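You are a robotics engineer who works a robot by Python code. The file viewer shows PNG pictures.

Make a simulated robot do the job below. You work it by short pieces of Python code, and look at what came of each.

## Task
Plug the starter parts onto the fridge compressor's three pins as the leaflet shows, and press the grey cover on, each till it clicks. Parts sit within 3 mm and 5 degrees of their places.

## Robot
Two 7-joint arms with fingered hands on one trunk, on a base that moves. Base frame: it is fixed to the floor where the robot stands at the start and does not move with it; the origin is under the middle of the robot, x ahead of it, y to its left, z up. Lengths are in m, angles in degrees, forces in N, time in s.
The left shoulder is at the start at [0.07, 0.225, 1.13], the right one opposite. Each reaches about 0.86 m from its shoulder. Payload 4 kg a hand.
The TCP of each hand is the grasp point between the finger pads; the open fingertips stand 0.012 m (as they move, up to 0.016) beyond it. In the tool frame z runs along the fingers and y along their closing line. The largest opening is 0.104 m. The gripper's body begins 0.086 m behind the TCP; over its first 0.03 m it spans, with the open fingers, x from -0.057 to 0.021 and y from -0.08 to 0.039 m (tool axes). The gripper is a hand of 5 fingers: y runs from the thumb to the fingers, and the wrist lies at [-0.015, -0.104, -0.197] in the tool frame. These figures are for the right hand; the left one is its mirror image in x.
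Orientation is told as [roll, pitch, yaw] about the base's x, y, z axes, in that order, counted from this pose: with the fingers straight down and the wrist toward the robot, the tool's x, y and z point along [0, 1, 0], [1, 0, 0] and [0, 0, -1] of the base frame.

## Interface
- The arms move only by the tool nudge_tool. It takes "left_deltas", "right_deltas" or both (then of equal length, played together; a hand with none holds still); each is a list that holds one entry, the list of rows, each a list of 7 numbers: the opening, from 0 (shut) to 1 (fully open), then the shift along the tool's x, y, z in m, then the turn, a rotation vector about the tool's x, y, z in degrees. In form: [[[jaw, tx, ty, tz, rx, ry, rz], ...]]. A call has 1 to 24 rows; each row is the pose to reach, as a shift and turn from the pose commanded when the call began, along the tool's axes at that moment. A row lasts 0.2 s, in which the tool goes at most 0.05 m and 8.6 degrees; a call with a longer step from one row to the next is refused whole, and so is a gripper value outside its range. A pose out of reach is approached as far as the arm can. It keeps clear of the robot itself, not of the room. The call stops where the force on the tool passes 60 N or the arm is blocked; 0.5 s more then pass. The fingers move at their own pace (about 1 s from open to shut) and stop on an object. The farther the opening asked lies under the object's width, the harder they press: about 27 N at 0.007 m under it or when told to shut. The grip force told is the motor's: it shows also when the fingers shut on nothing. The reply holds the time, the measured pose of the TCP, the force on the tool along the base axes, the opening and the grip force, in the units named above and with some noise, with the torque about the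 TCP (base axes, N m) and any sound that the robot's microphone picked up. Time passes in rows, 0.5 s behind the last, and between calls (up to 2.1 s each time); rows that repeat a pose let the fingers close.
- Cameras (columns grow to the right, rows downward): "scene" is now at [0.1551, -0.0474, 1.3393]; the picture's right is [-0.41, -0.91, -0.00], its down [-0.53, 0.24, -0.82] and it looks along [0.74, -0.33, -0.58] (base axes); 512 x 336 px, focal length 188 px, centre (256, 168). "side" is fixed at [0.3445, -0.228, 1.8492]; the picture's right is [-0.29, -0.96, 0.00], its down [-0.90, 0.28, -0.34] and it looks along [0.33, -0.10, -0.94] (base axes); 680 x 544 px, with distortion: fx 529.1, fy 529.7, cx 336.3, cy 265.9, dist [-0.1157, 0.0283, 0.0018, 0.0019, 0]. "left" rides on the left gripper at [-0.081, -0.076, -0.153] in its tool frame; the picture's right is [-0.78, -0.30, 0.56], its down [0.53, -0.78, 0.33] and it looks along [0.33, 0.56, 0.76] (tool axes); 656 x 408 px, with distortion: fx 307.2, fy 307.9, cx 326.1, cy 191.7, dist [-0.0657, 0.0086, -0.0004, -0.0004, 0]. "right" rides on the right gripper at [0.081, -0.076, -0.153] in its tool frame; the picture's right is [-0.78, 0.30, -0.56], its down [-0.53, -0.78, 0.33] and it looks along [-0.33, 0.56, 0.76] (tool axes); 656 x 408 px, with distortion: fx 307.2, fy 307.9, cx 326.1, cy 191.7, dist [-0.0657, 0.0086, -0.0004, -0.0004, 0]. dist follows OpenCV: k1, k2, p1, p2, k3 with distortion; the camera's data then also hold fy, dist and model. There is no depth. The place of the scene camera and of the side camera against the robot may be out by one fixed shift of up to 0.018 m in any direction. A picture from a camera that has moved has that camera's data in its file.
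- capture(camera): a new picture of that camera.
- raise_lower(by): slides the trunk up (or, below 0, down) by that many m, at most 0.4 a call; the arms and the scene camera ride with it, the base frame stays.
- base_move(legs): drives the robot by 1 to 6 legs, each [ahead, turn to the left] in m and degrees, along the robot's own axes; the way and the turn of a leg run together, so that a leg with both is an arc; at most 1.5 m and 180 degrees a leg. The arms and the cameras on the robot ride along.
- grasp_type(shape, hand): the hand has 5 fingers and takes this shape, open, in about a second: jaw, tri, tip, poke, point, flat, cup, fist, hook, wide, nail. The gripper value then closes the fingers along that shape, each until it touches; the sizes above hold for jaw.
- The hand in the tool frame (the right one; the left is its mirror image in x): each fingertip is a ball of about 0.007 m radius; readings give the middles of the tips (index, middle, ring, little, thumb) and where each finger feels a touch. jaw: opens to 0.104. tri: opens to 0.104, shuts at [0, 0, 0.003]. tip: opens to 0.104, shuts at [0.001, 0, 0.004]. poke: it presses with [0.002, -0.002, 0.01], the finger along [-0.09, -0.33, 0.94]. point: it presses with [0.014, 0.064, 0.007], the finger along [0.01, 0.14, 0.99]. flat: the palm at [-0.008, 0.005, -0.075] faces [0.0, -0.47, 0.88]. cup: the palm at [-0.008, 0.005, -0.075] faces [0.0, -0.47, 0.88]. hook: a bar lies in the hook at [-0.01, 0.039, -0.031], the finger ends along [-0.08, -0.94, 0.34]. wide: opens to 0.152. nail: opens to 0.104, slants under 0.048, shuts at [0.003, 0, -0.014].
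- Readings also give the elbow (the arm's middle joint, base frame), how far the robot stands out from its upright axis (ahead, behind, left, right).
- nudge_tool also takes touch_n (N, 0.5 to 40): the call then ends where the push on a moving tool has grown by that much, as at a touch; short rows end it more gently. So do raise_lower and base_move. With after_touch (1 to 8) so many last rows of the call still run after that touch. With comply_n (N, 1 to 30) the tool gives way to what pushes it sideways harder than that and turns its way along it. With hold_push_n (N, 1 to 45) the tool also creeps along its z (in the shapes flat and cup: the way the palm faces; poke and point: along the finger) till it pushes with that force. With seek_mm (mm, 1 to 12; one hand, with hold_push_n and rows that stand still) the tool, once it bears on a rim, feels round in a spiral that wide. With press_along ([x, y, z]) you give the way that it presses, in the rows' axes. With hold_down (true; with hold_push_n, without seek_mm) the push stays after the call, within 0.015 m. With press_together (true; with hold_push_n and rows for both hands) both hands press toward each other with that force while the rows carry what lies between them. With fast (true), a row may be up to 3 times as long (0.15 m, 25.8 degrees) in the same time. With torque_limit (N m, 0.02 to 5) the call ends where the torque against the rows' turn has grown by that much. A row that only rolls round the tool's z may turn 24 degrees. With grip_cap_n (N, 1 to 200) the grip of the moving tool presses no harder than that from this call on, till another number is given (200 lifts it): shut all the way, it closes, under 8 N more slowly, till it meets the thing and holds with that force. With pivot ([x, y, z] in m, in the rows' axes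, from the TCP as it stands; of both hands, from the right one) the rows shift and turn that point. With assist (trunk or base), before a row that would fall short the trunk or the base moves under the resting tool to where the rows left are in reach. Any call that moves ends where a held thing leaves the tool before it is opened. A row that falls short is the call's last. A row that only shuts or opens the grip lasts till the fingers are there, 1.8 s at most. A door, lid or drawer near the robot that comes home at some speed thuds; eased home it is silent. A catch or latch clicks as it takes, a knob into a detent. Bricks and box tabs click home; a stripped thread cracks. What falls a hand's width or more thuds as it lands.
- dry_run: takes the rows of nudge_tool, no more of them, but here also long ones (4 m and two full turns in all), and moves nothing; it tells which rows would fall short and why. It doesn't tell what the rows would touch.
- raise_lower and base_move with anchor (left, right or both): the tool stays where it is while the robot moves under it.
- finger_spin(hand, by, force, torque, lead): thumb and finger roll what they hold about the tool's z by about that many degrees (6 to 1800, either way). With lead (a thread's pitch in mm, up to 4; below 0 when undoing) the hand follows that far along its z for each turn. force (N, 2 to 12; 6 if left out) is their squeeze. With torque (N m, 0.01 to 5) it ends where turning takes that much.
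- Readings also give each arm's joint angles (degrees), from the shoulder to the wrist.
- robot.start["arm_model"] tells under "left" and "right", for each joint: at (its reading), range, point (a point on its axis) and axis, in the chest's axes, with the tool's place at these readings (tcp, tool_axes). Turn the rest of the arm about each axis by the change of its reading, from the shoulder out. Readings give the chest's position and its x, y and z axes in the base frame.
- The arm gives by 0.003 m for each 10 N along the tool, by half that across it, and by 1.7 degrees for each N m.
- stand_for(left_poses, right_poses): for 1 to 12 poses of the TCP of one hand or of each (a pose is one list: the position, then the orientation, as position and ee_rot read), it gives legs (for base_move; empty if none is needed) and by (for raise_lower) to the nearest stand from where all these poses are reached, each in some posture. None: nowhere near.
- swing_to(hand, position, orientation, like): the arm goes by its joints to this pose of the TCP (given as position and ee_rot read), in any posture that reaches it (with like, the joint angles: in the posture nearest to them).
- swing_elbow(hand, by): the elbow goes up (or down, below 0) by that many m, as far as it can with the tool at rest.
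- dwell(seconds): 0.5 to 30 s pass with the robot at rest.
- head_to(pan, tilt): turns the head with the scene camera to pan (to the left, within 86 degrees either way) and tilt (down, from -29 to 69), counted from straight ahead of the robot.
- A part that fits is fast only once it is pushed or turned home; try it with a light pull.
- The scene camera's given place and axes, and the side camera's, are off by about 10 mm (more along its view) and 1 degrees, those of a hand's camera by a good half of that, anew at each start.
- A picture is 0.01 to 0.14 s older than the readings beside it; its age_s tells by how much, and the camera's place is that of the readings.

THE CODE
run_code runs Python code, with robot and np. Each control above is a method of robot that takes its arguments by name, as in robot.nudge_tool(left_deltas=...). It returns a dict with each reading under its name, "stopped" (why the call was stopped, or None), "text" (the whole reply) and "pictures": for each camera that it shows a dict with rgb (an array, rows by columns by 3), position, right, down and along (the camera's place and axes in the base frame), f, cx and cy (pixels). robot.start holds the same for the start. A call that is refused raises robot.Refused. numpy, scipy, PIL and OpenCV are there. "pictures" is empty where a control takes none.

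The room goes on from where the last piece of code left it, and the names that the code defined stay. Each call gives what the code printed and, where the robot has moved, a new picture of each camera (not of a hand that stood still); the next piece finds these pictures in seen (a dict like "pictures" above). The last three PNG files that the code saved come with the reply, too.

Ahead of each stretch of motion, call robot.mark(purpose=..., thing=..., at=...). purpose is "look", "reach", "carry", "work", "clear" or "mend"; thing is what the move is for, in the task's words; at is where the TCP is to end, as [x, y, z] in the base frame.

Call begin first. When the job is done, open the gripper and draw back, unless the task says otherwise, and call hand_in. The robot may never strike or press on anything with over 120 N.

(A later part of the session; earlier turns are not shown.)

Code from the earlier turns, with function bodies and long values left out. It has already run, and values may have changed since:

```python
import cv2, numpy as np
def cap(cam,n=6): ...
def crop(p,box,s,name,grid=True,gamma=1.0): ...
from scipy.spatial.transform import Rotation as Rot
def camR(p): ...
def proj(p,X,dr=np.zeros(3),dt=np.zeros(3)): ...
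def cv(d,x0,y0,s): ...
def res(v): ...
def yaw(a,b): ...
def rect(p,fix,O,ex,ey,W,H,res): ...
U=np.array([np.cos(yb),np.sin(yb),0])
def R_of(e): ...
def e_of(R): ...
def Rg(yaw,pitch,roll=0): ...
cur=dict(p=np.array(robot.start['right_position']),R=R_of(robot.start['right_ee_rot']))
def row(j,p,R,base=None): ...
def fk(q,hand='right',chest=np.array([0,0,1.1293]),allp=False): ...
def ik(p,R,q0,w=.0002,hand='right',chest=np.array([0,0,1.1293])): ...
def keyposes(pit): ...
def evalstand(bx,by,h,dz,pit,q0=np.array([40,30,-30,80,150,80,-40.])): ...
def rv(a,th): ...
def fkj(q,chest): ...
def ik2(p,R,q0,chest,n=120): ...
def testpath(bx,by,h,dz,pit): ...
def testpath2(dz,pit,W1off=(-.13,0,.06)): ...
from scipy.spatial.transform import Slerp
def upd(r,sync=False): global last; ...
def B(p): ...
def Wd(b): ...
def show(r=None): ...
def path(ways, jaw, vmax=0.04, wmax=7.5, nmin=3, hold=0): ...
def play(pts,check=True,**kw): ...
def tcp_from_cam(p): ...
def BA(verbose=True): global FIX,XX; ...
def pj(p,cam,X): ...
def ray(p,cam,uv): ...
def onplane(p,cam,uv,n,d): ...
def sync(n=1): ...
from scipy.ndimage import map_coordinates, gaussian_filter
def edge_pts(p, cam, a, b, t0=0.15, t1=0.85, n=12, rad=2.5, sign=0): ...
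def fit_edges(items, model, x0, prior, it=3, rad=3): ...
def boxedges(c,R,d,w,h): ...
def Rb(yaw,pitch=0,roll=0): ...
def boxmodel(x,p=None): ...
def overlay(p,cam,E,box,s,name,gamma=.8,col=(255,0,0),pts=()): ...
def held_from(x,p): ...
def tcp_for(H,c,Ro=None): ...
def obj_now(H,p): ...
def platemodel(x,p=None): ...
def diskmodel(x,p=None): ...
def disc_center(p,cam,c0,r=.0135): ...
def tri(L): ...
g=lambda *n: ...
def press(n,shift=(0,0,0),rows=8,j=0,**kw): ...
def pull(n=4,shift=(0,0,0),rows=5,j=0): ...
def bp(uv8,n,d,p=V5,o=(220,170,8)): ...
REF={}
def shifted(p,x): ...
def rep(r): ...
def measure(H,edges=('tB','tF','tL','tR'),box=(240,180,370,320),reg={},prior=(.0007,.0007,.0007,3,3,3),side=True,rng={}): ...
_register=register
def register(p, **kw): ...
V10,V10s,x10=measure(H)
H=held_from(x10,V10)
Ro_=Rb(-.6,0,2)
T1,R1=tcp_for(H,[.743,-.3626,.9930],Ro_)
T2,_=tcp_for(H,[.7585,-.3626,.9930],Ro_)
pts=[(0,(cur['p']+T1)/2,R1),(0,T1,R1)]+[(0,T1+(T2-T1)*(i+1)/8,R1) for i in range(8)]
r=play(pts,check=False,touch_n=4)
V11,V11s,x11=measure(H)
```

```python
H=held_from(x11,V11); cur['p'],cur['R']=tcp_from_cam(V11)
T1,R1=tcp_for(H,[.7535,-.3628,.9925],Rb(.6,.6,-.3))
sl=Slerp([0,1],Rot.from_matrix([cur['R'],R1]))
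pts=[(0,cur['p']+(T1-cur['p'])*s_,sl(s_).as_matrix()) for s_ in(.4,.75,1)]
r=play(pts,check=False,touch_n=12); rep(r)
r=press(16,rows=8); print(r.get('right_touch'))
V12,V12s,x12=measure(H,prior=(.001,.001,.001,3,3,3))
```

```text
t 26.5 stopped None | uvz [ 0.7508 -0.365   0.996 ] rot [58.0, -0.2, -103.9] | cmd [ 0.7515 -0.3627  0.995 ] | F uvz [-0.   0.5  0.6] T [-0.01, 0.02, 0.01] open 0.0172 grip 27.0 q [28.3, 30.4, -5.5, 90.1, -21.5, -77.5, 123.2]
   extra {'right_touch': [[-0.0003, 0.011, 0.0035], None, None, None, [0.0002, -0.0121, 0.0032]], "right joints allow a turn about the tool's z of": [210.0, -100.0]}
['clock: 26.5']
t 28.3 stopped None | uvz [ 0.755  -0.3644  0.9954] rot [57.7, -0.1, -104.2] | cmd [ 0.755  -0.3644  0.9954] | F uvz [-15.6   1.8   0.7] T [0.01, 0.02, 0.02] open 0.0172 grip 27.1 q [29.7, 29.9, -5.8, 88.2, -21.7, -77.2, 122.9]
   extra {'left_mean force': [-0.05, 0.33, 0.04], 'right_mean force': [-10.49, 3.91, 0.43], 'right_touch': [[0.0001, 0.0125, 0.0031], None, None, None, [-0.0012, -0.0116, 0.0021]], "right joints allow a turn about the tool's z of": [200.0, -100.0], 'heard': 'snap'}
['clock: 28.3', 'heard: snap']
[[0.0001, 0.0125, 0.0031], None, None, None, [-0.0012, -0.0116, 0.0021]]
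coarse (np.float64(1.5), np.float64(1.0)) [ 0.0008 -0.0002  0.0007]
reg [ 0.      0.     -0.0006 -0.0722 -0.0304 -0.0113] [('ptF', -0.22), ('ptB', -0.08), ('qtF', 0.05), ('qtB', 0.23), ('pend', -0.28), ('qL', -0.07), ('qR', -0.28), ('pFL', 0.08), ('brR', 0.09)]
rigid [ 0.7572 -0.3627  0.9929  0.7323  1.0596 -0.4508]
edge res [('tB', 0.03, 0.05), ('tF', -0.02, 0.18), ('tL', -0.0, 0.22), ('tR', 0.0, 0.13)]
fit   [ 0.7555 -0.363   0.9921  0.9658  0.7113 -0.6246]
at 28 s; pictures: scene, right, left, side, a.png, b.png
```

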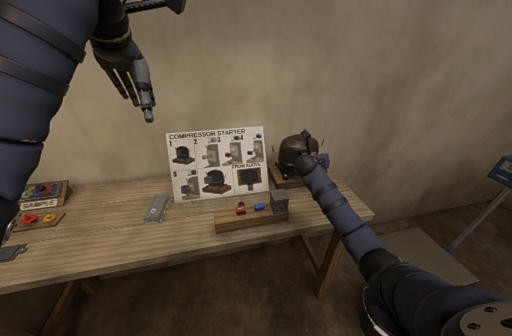

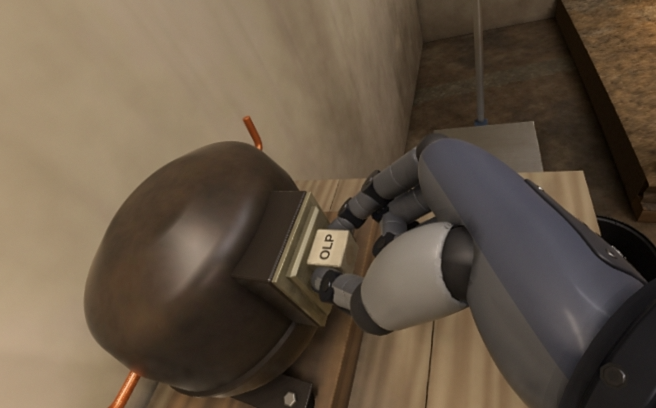

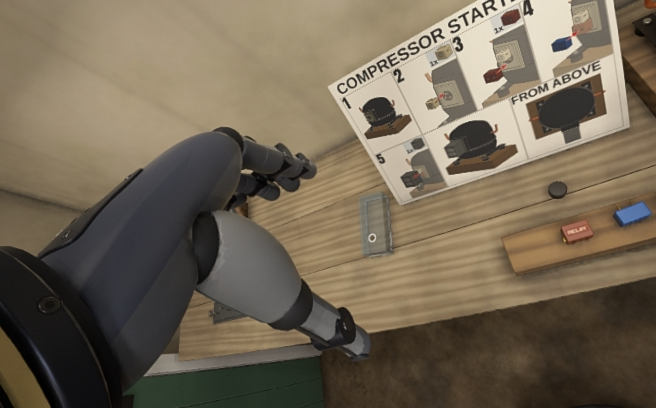

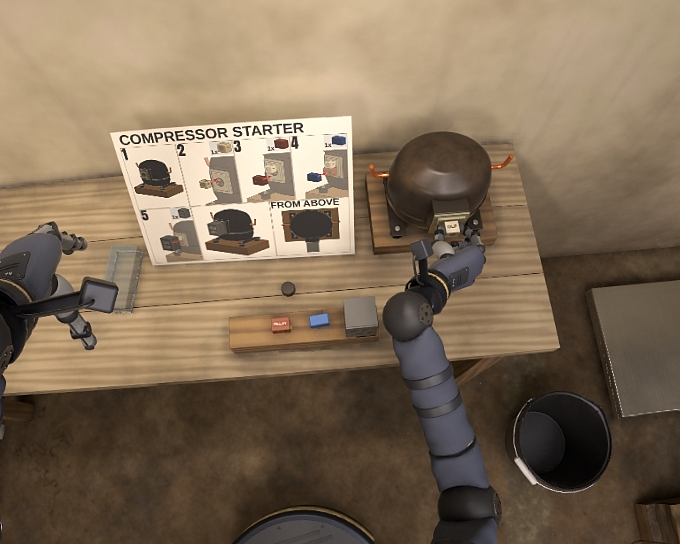

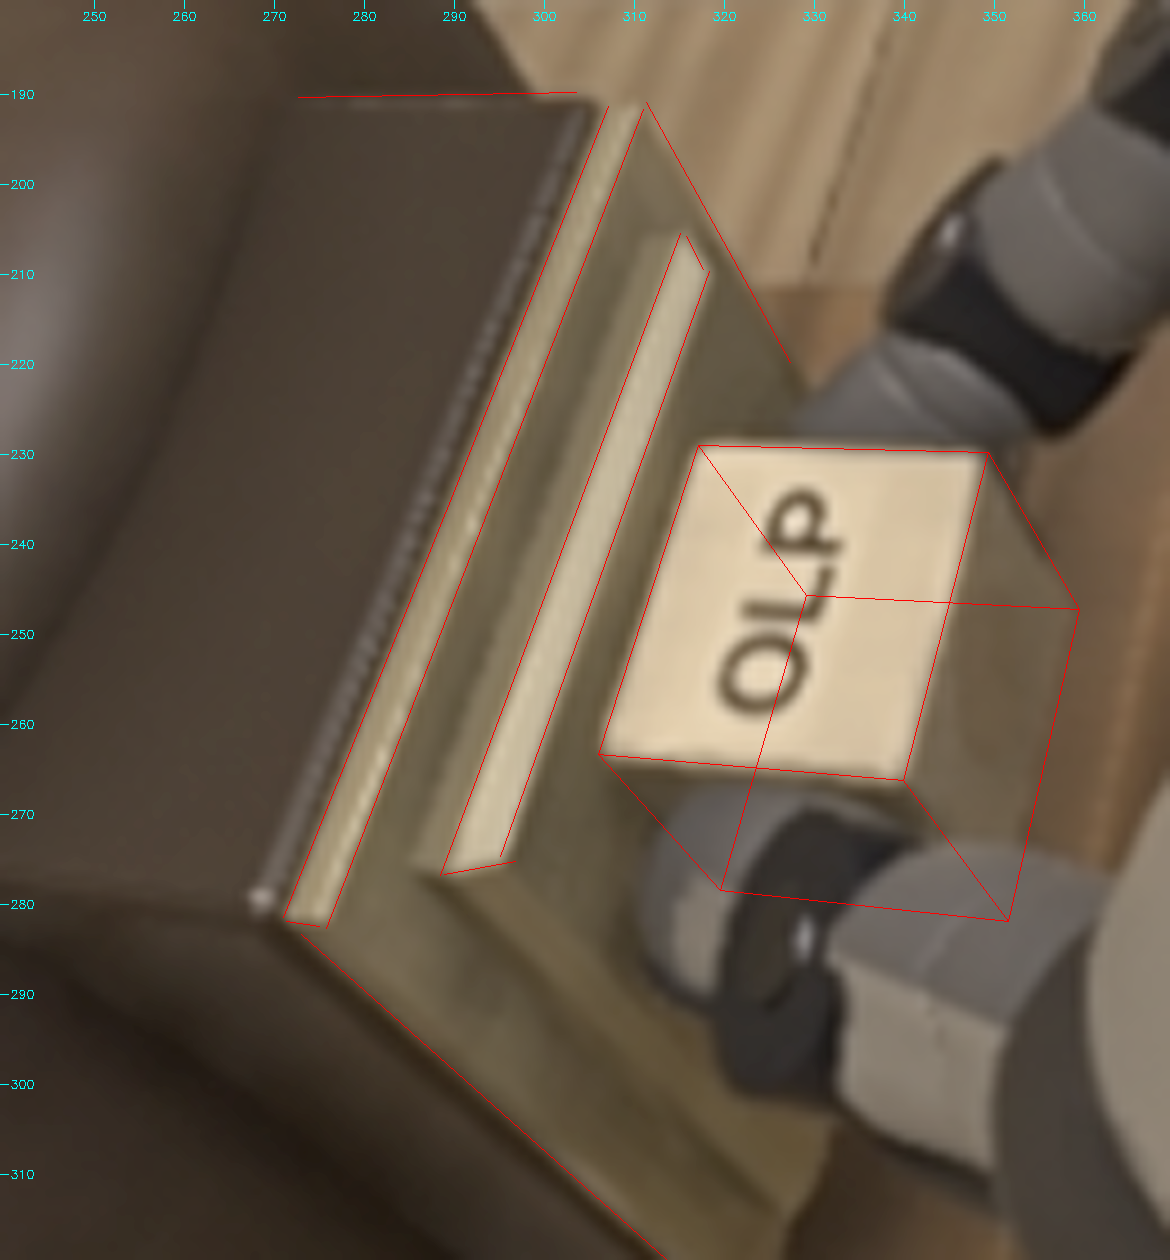

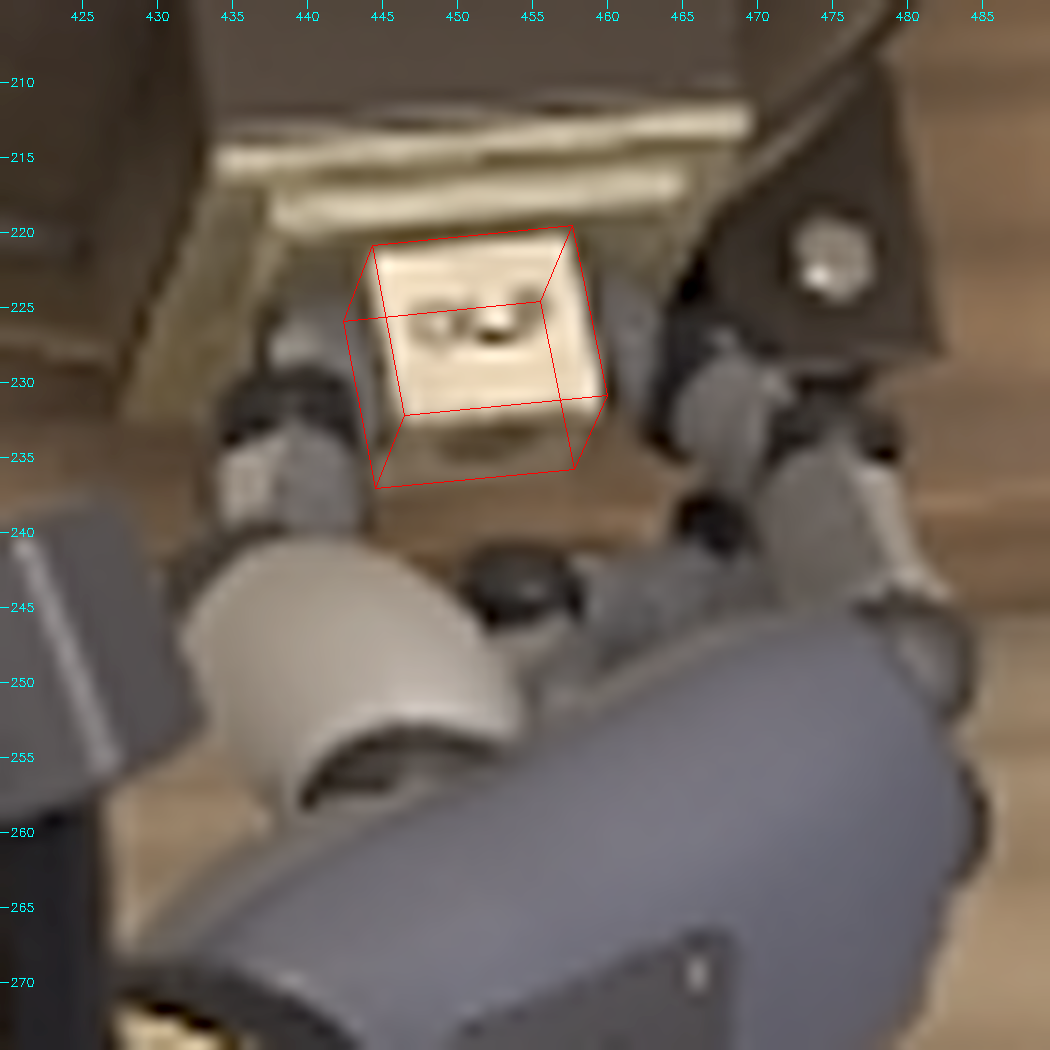

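```python
def step(d,j=0,n=2,hold=3,**kw):
    p0=cur['p'].copy(); R_=cur['R'].copy()
    r=play([(j,p0+Wd(d)*(i+1)/n,R_) for i in range(n)]+[(j,p0+Wd(d),R_)]*(hold-1),check=False,**kw); 
    F=B(r.get('right_mean force',r['right_wrist_force'])); print('   mean F',F.round(2),'heard',r.get('heard')); return r,F
robot.mark(purpose='work',thing='OLP (overload protector), light pull to check',at=list(map(float,cur['p']-U*.003)))
r,F=step([-.004,.0003,0],n=4)
```

```text
t 29.6 stopped None | uvz [ 0.7553 -0.3634  0.9968] rot [58.2, -0.3, -104.1] | cmd [ 0.751  -0.3641  0.9954] | F uvz [-9.9  0.7  0.1] T [-0.01, 0.0, 0.04] open 0.0172 grip 26.9 q [29.2, 29.9, -5.6, 88.8, -22.1, -77.0, 123.2]
   extra {'left_mean force': [-0.2, -0.12, -0.32], 'right_mean force': [-9.52, 2.09, 0.67], 'right_touch': [[0.0002, 0.012, 0.0033], None, None, None, [-0.001, -0.0116, 0.0016]], "right joints allow a turn about the tool's z of": [200.0, -100.0]}
   mean F [-9.75 -0.02  0.67] heard None
at 30 s; pictures: scene, side
```

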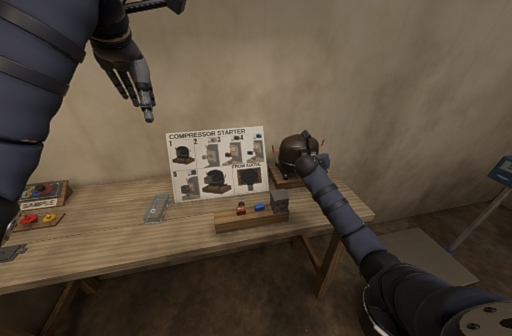

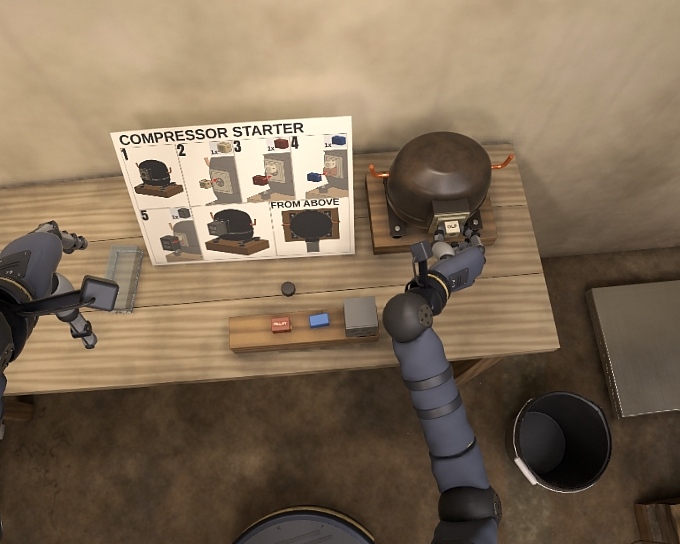

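```python
r,F=step([-.0062,0,0],n=5)
if F[0]<1.5 and not r.get('heard'):
    r,F=step([-(2.4-F[0])/1.55*.001,0,0],n=2)
print(r.get('right_touch'))
V13,V13s,x13=measure(H,prior=(.001,.001,.001,3,3,3))
```

```text
t 31.1 stopped None | uvz [ 0.7533 -0.3632  0.9956] rot [58.2, -0.3, -104.0] | cmd [ 0.7448 -0.3641  0.9954] | F uvz [ 0.7 -1.8  1.2] T [-0.08, 0.02, 0.02] open 0.0172 grip 26.8 q [28.5, 30.0, -5.4, 89.7, -22.2, -77.1, 123.2]
   extra {'left_mean force': [-0.54, -0.05, -0.14], 'right_mean force': [0.32, -1.61, 0.3], 'right_touch': [[-0.0002, 0.0115, 0.0038], None, None, None, [0.0003, -0.012, 0.0035]], "right joints allow a turn about the tool's z of": [210.0, -100.0]}
   mean F [ 0.66 -1.5   0.3 ] heard None
t 32.0 stopped None | uvz [ 0.7513 -0.364   0.9945] rot [58.1, -0.2, -104.1] | cmd [ 0.7437 -0.3641  0.9954] | F uvz [ 0.1 -1.5 -1.1] T [0.01, 0.02, 0.01] open 0.0172 grip 27.1 q [28.2, 30.0, -5.3, 90.1, -22.1, -77.4, 123.2]
   extra {'left_mean force': [0.06, -0.58, 0.35], 'right_mean force': [-0.3, -0.67, -0.19], 'right_touch': [[-0.0004, 0.012, 0.0021], None, None, None, [0.0019, -0.0115, 0.0031]], "right joints allow a turn about the tool's z of": [210.0, -100.0], 'heard': 'pop'}
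   mean F [-0.15 -0.72 -0.19] heard pop
[[-0.0004, 0.012, 0.0021], None, None, None, [0.0019, -0.0115, 0.0031]]
coarse (np.float64(0.5), np.float64(1.0)) [ 0.0003 -0.0004  0.0004]
reg [-0.0001  0.0002 -0.0004 -0.118  -0.026  -0.0131] [('ptF', -0.15), ('ptB', -0.09), ('qtF', 0.05), ('qtB', 0.19), ('pend', -0.23), ('qL', -0.06), ('qR', -0.17), ('pFL', 0.07), ('brR', 0.12)]
rigid [ 0.7535 -0.3627  0.9912  0.6956  0.6411 -0.615 ]
edge res [('tB', -0.01, 0.08), ('tF', 0.0, 0.06), ('tL', -0.0, 0.14), ('tR', 0.0, 0.11)]
fit   [ 0.7542 -0.3628  0.9917 -2.1923 -0.0541  3.22  ]
at 32 s; pictures: scene, right, side, a.png, b.png
```

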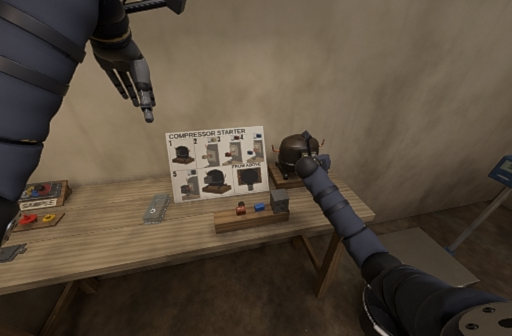

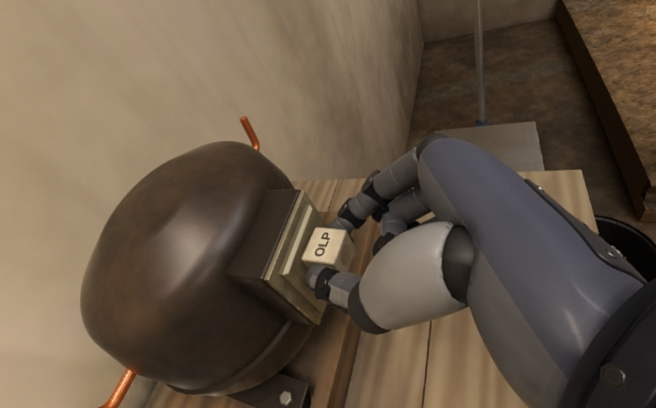

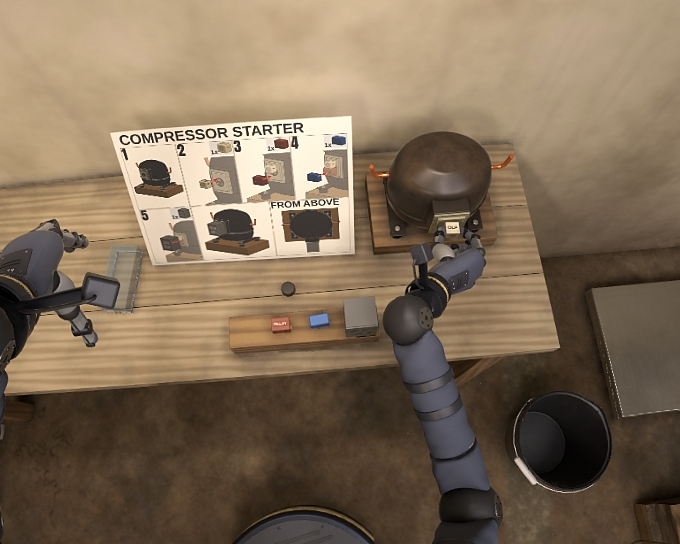

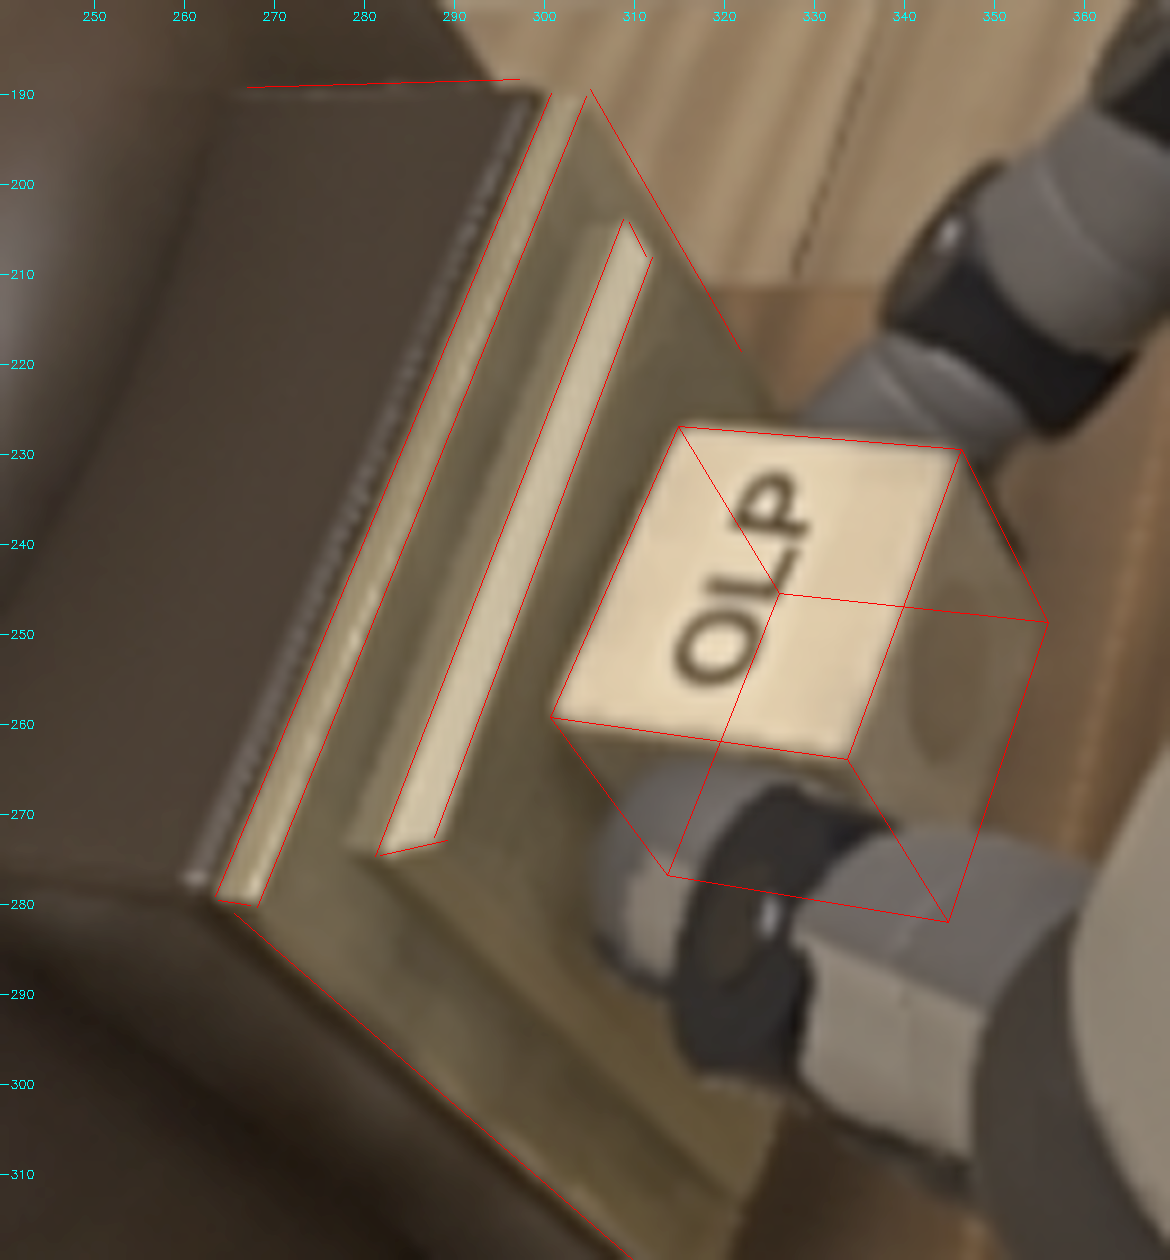

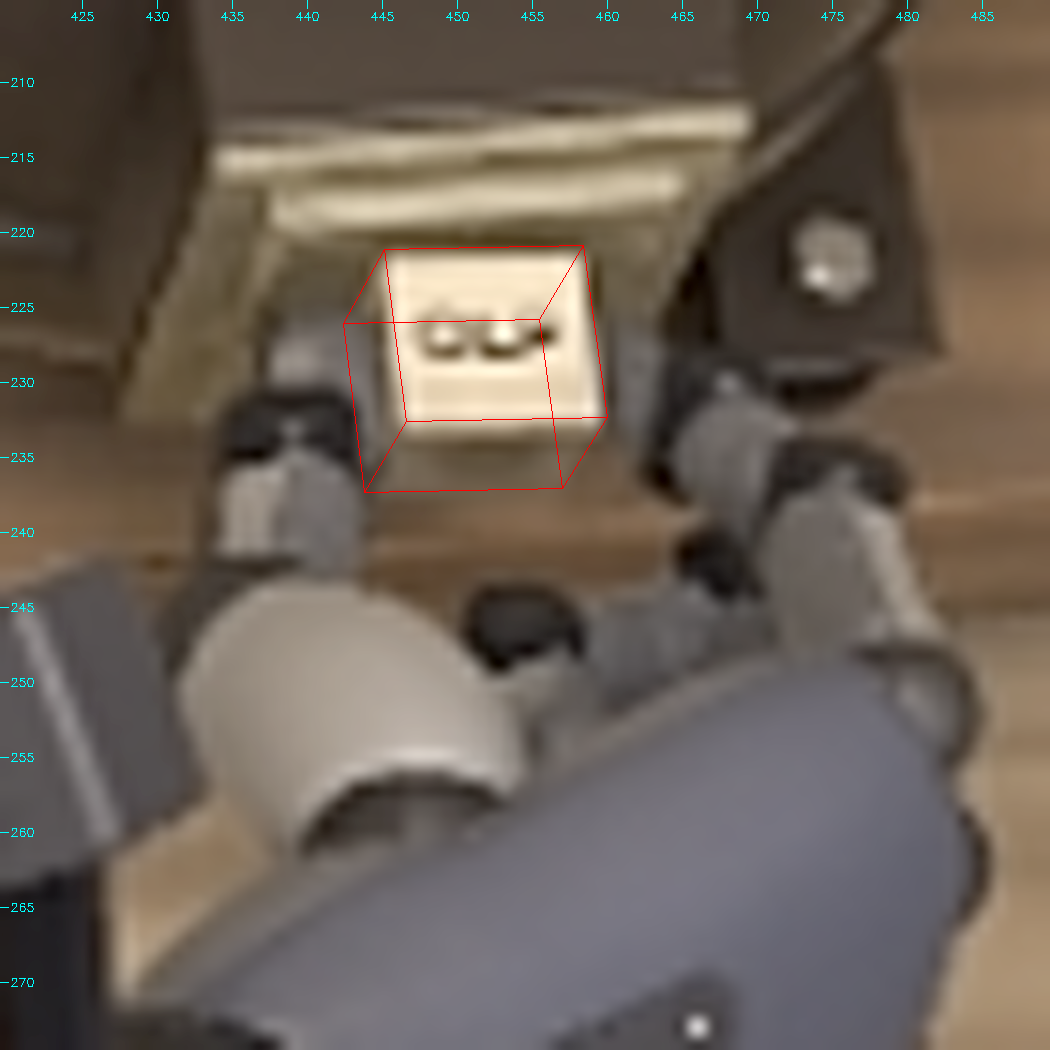

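```python
robot.mark(purpose='mend',thing='OLP (overload protector), draw clear and press home again',at=list(map(float,Wd([.7535,-.3635,.995]))))
p0=cur['p'].copy(); R_=cur['R'].copy()
pts=[(0,p0+Wd([d*.001,-.0003,.0002]),R_) for d in(-3,-7,-10.5,-11,-9,-6.5,-4,-2,0)]
r=play(pts,check=False); rep(r); print(r.get('right_touch'))
if abs(B(r['right_wrist_force'])[0])<6:
    r=press(26,rows=10); print(r.get('right_touch'))
V14,V14s,x14=measure(H,prior=(.001,.001,.001,3,3,3))
```

```text
t 34.3 stopped None | uvz [ 0.751  -0.3645  0.9949] rot [58.1, -0.2, -104.1] | cmd [ 0.7437 -0.3644  0.9956] | F uvz [ 0.1  0.8 -0.4] T [-0.01, 0.02, 0.02] open 0.0171 grip 26.8 q [28.1, 29.8, -4.8, 90.2, -22.2, -77.2, 122.8]
   extra {'right_touch': [[0.0004, 0.012, 0.0031], None, None, None, [0.0009, -0.0121, 0.0031]], "right joints allow a turn about the tool's z of": [210.0, -100.0]}
['clock: 34.3']
[[0.0004, 0.012, 0.0031], None, None, None, [0.0009, -0.0121, 0.0031]]
t 36.4 stopped None | uvz [ 0.7575 -0.3659  0.9965] rot [58.1, 0.1, -104.4] | cmd [ 0.7575 -0.3659  0.9965] | F uvz [-25.5   3.6  -1.7] T [0.24, 0.01, -0.02] open 0.0172 grip 27.0 q [30.1, 29.0, -5.2, 87.3, -22.4, -76.7, 122.6]
   extra {'left_mean force': [-0.11, -0.17, -0.11], 'right_mean force': [-17.12, 6.93, -0.87], 'right_touch': [[0.0019, 0.013, 0.004], None, None, None, [-0.0022, -0.0119, 0.0023]], "right joints allow a turn about the tool's z of": [200.0, -100.0], 'heard': 'snap'}
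['clock: 36.4', 'heard: snap']
[[0.0019, 0.013, 0.004], None, None, None, [-0.0022, -0.0119, 0.0023]]
coarse (np.float64(-0.5), np.float64(-1.5)) [-0.0003  0.0007 -0.0006]
reg [-0.      0.0001 -0.0005 -0.1703 -0.0111  0.0089] [('ptF', -0.18), ('ptB', -0.08), ('qtF', 0.04), ('qtB', 0.24), ('pend', -0.14), ('qL', -0.18), ('qR', -0.25), ('pFL', 0.08), ('brR', 0.12)]
rigid [ 0.7587 -0.3629  0.9934  0.4392  0.7954 -0.2323]
edge res [('tB', -0.08, 0.38), ('tF', 0.03, 0.84), ('tL', -0.0, 0.12), ('tR', 0.07, 0.35)]
fit   [ 0.7592 -0.362   0.9938  5.1328 -8.1791  2.9276]
at 36 s; pictures: scene, right, left, side, a.png, b.png
```

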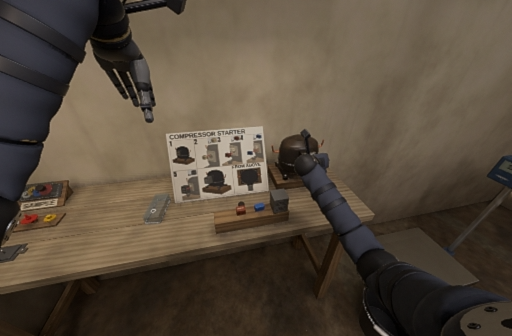

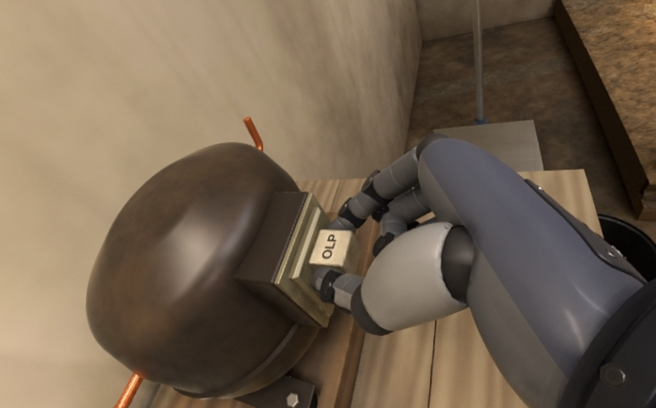

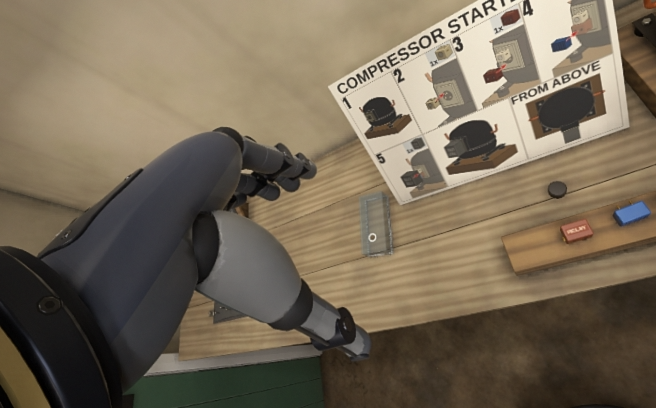

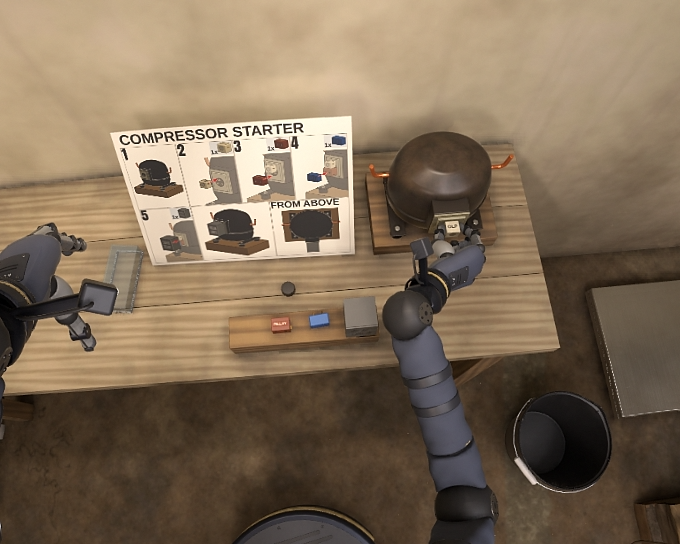

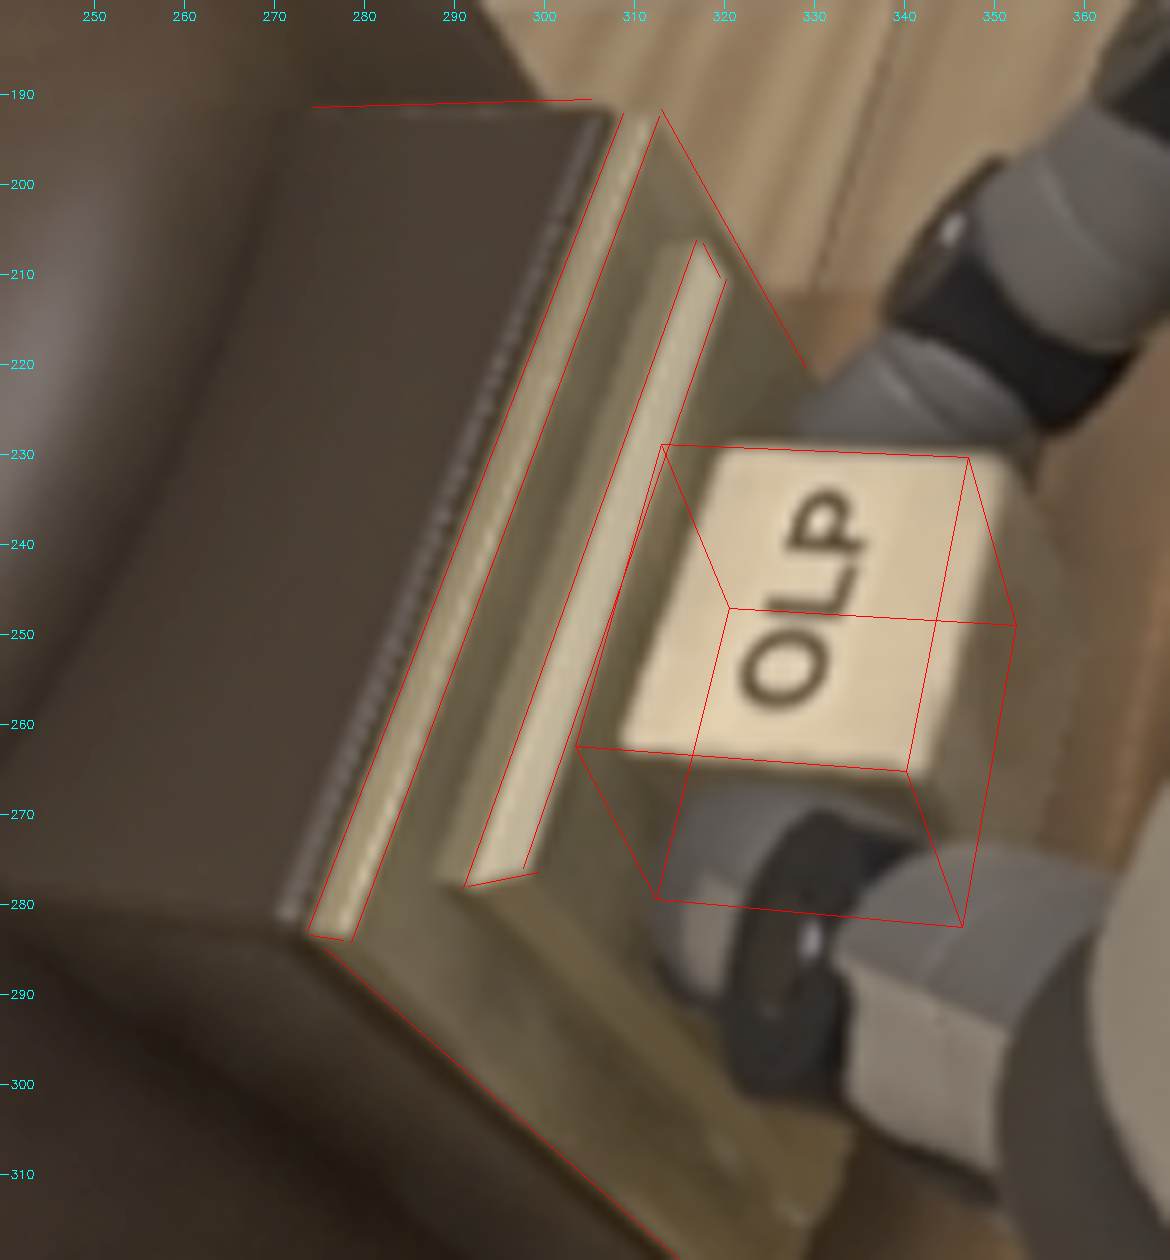

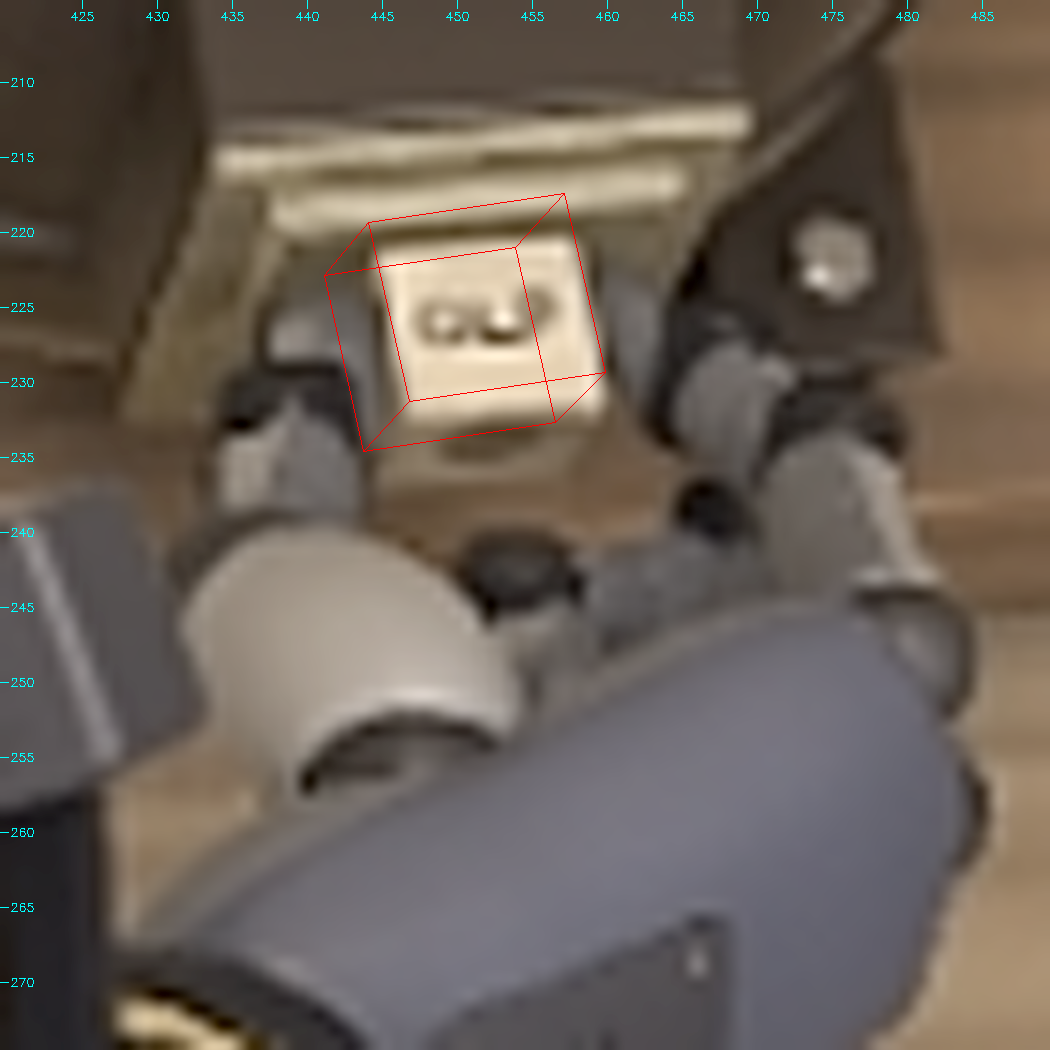

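```python
robot.mark(purpose='work',thing='OLP (overload protector), light pull to check',at=list(map(float,cur['p']-U*.004)))
r,F=step([-.010,.0004,0],n=5)
print(r['right_torque'],r.get('right_touch'))
if not r.get('heard'):
    r,F=step([-(-F[0]-4)/1.55*.001,0,0],n=3,hold=4,grip_cap_n=8)
    print(r['right_torque'],r.get('right_touch'))
```

```text
t 37.9 stopped None | uvz [ 0.7542 -0.3638  0.9961] rot [58.2, 0.0, -104.2] | cmd [ 0.7475 -0.3655  0.9965] | F uvz [-7.9  1.5  0.2] T [0.08, 0.0, 0.03] open 0.0171 grip 27.1 q [29.1, 29.2, -4.8, 88.8, -22.5, -76.7, 122.5]
   extra {'left_mean force': [0.19, -0.35, 0.06], 'right_mean force': [-7.47, 2.08, 0.29], 'right_touch': [[0.0003, 0.0121, 0.003], None, None, None, [-0.0007, -0.0121, 0.0035]], "right joints allow a turn about the tool's z of": [200.0, -100.0]}
   mean F [-7.74  0.41  0.29] heard None
[0.08, 0.0, 0.03] [[0.0003, 0.0121, 0.003], None, None, None, [-0.0007, -0.0121, 0.0035]]
t 39.5 stopped None | uvz [ 0.7538 -0.3641  0.9964] rot [58.3, -0.1, -104.2] | cmd [ 0.745  -0.3655  0.9965] | F uvz [-2.9  0.8  1.1] T [0.04, 0.01, -0.01] open 0.0188 grip 8.3 q [28.9, 29.3, -4.6, 89.2, -22.5, -76.7, 122.5]
   extra {'left_mean force': [-0.19, 0.0, -0.29], 'right_mean force': [-3.31, 1.57, 0.76], 'right_touch': [[-0.0005, 0.0108, 0.004], None, None, None, [-0.0013, -0.0119, 0.003]], "right joints allow a turn about the tool's z of": [210.0, -100.0]}
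   mean F [-3.57  0.82  0.76] heard None
[0.04, 0.01, -0.01] [[-0.0005, 0.0108, 0.004], None, None, None, [-0.0013, -0.0119, 0.003]]
at 40 s; pictures: scene, left, side
```

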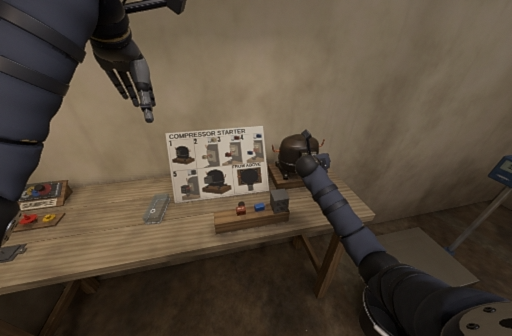

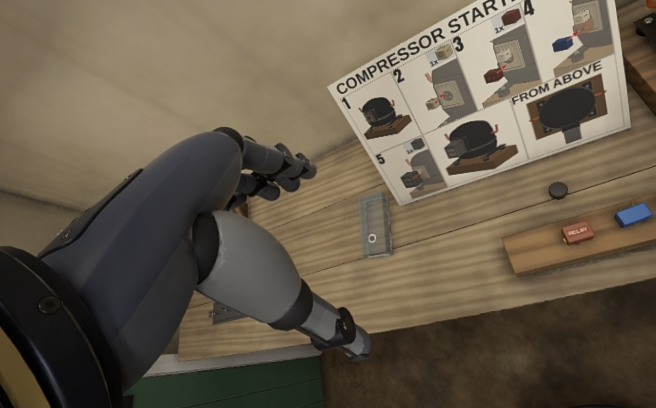

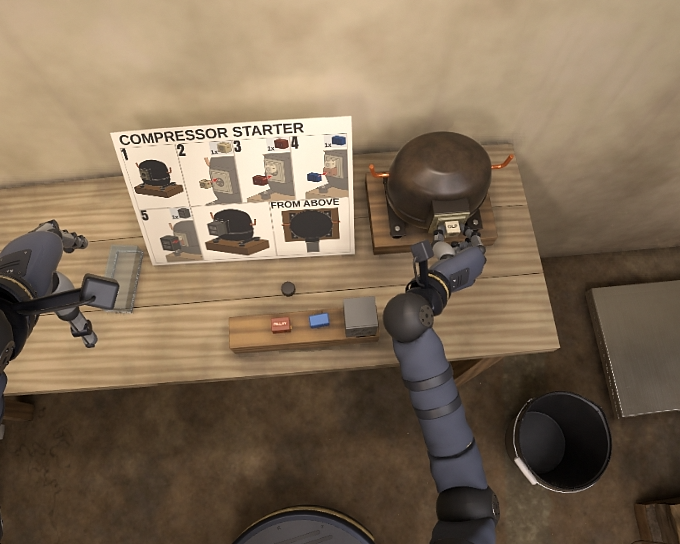

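```python
r,F=step([-.0033,0,0],n=4,hold=4)
print(r['right_torque'],r.get('right_touch'))
V15,V15s,x15=measure(H,prior=(.001,.001,.001,3,3,3))
```

```text
t 41.0 stopped None | uvz [ 0.7538 -0.3643  0.9963] rot [58.3, -0.2, -104.1] | cmd [ 0.7417 -0.3655  0.9965] | F uvz [2.9 0.7 1.7] T [0.03, -0.03, 0.01] open 0.0189 grip 7.3 q [28.6, 29.3, -4.5, 89.6, -22.5, -76.9, 122.4]
   extra {'left_mean force': [0.17, 0.09, -0.11], 'right_mean force': [2.22, 0.07, 1.25], 'right_touch': [[0.0004, 0.0123, 0.0043], None, None, None, [-0.0012, -0.0111, 0.003]], "right joints allow a turn about the tool's z of": [210.0, -100.0]}
   mean F [2.15 0.55 1.25] heard None
[0.03, -0.03, 0.01] [[0.0004, 0.0123, 0.0043], None, None, None, [-0.0012, -0.0111, 0.003]]
coarse (np.float64(4.0), np.float64(0.0)) [0.002  0.0007 0.001 ]
reg [ 0.      0.0002 -0.0007 -0.1754 -0.0195  0.0201] [('ptF', -0.16), ('ptB', -0.07), ('qtF', 0.03), ('qtB', 0.19), ('pend', -0.13), ('qL', -0.15), ('qR', -0.24), ('pFL', 0.07), ('brR', 0.11)]
rigid [ 0.7558 -0.3632  0.9926  0.6764  0.5608 -0.5749]
edge res [('tB', 0.01, 0.04), ('tF', -0.01, 0.08), ('tL', -0.02, 0.12), ('tR', 0.02, 0.09)]
fit   [ 0.7556 -0.3632  0.9921  0.5288  0.6945  2.0472]
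at 41 s; pictures: scene, side, a.png, b.png
```

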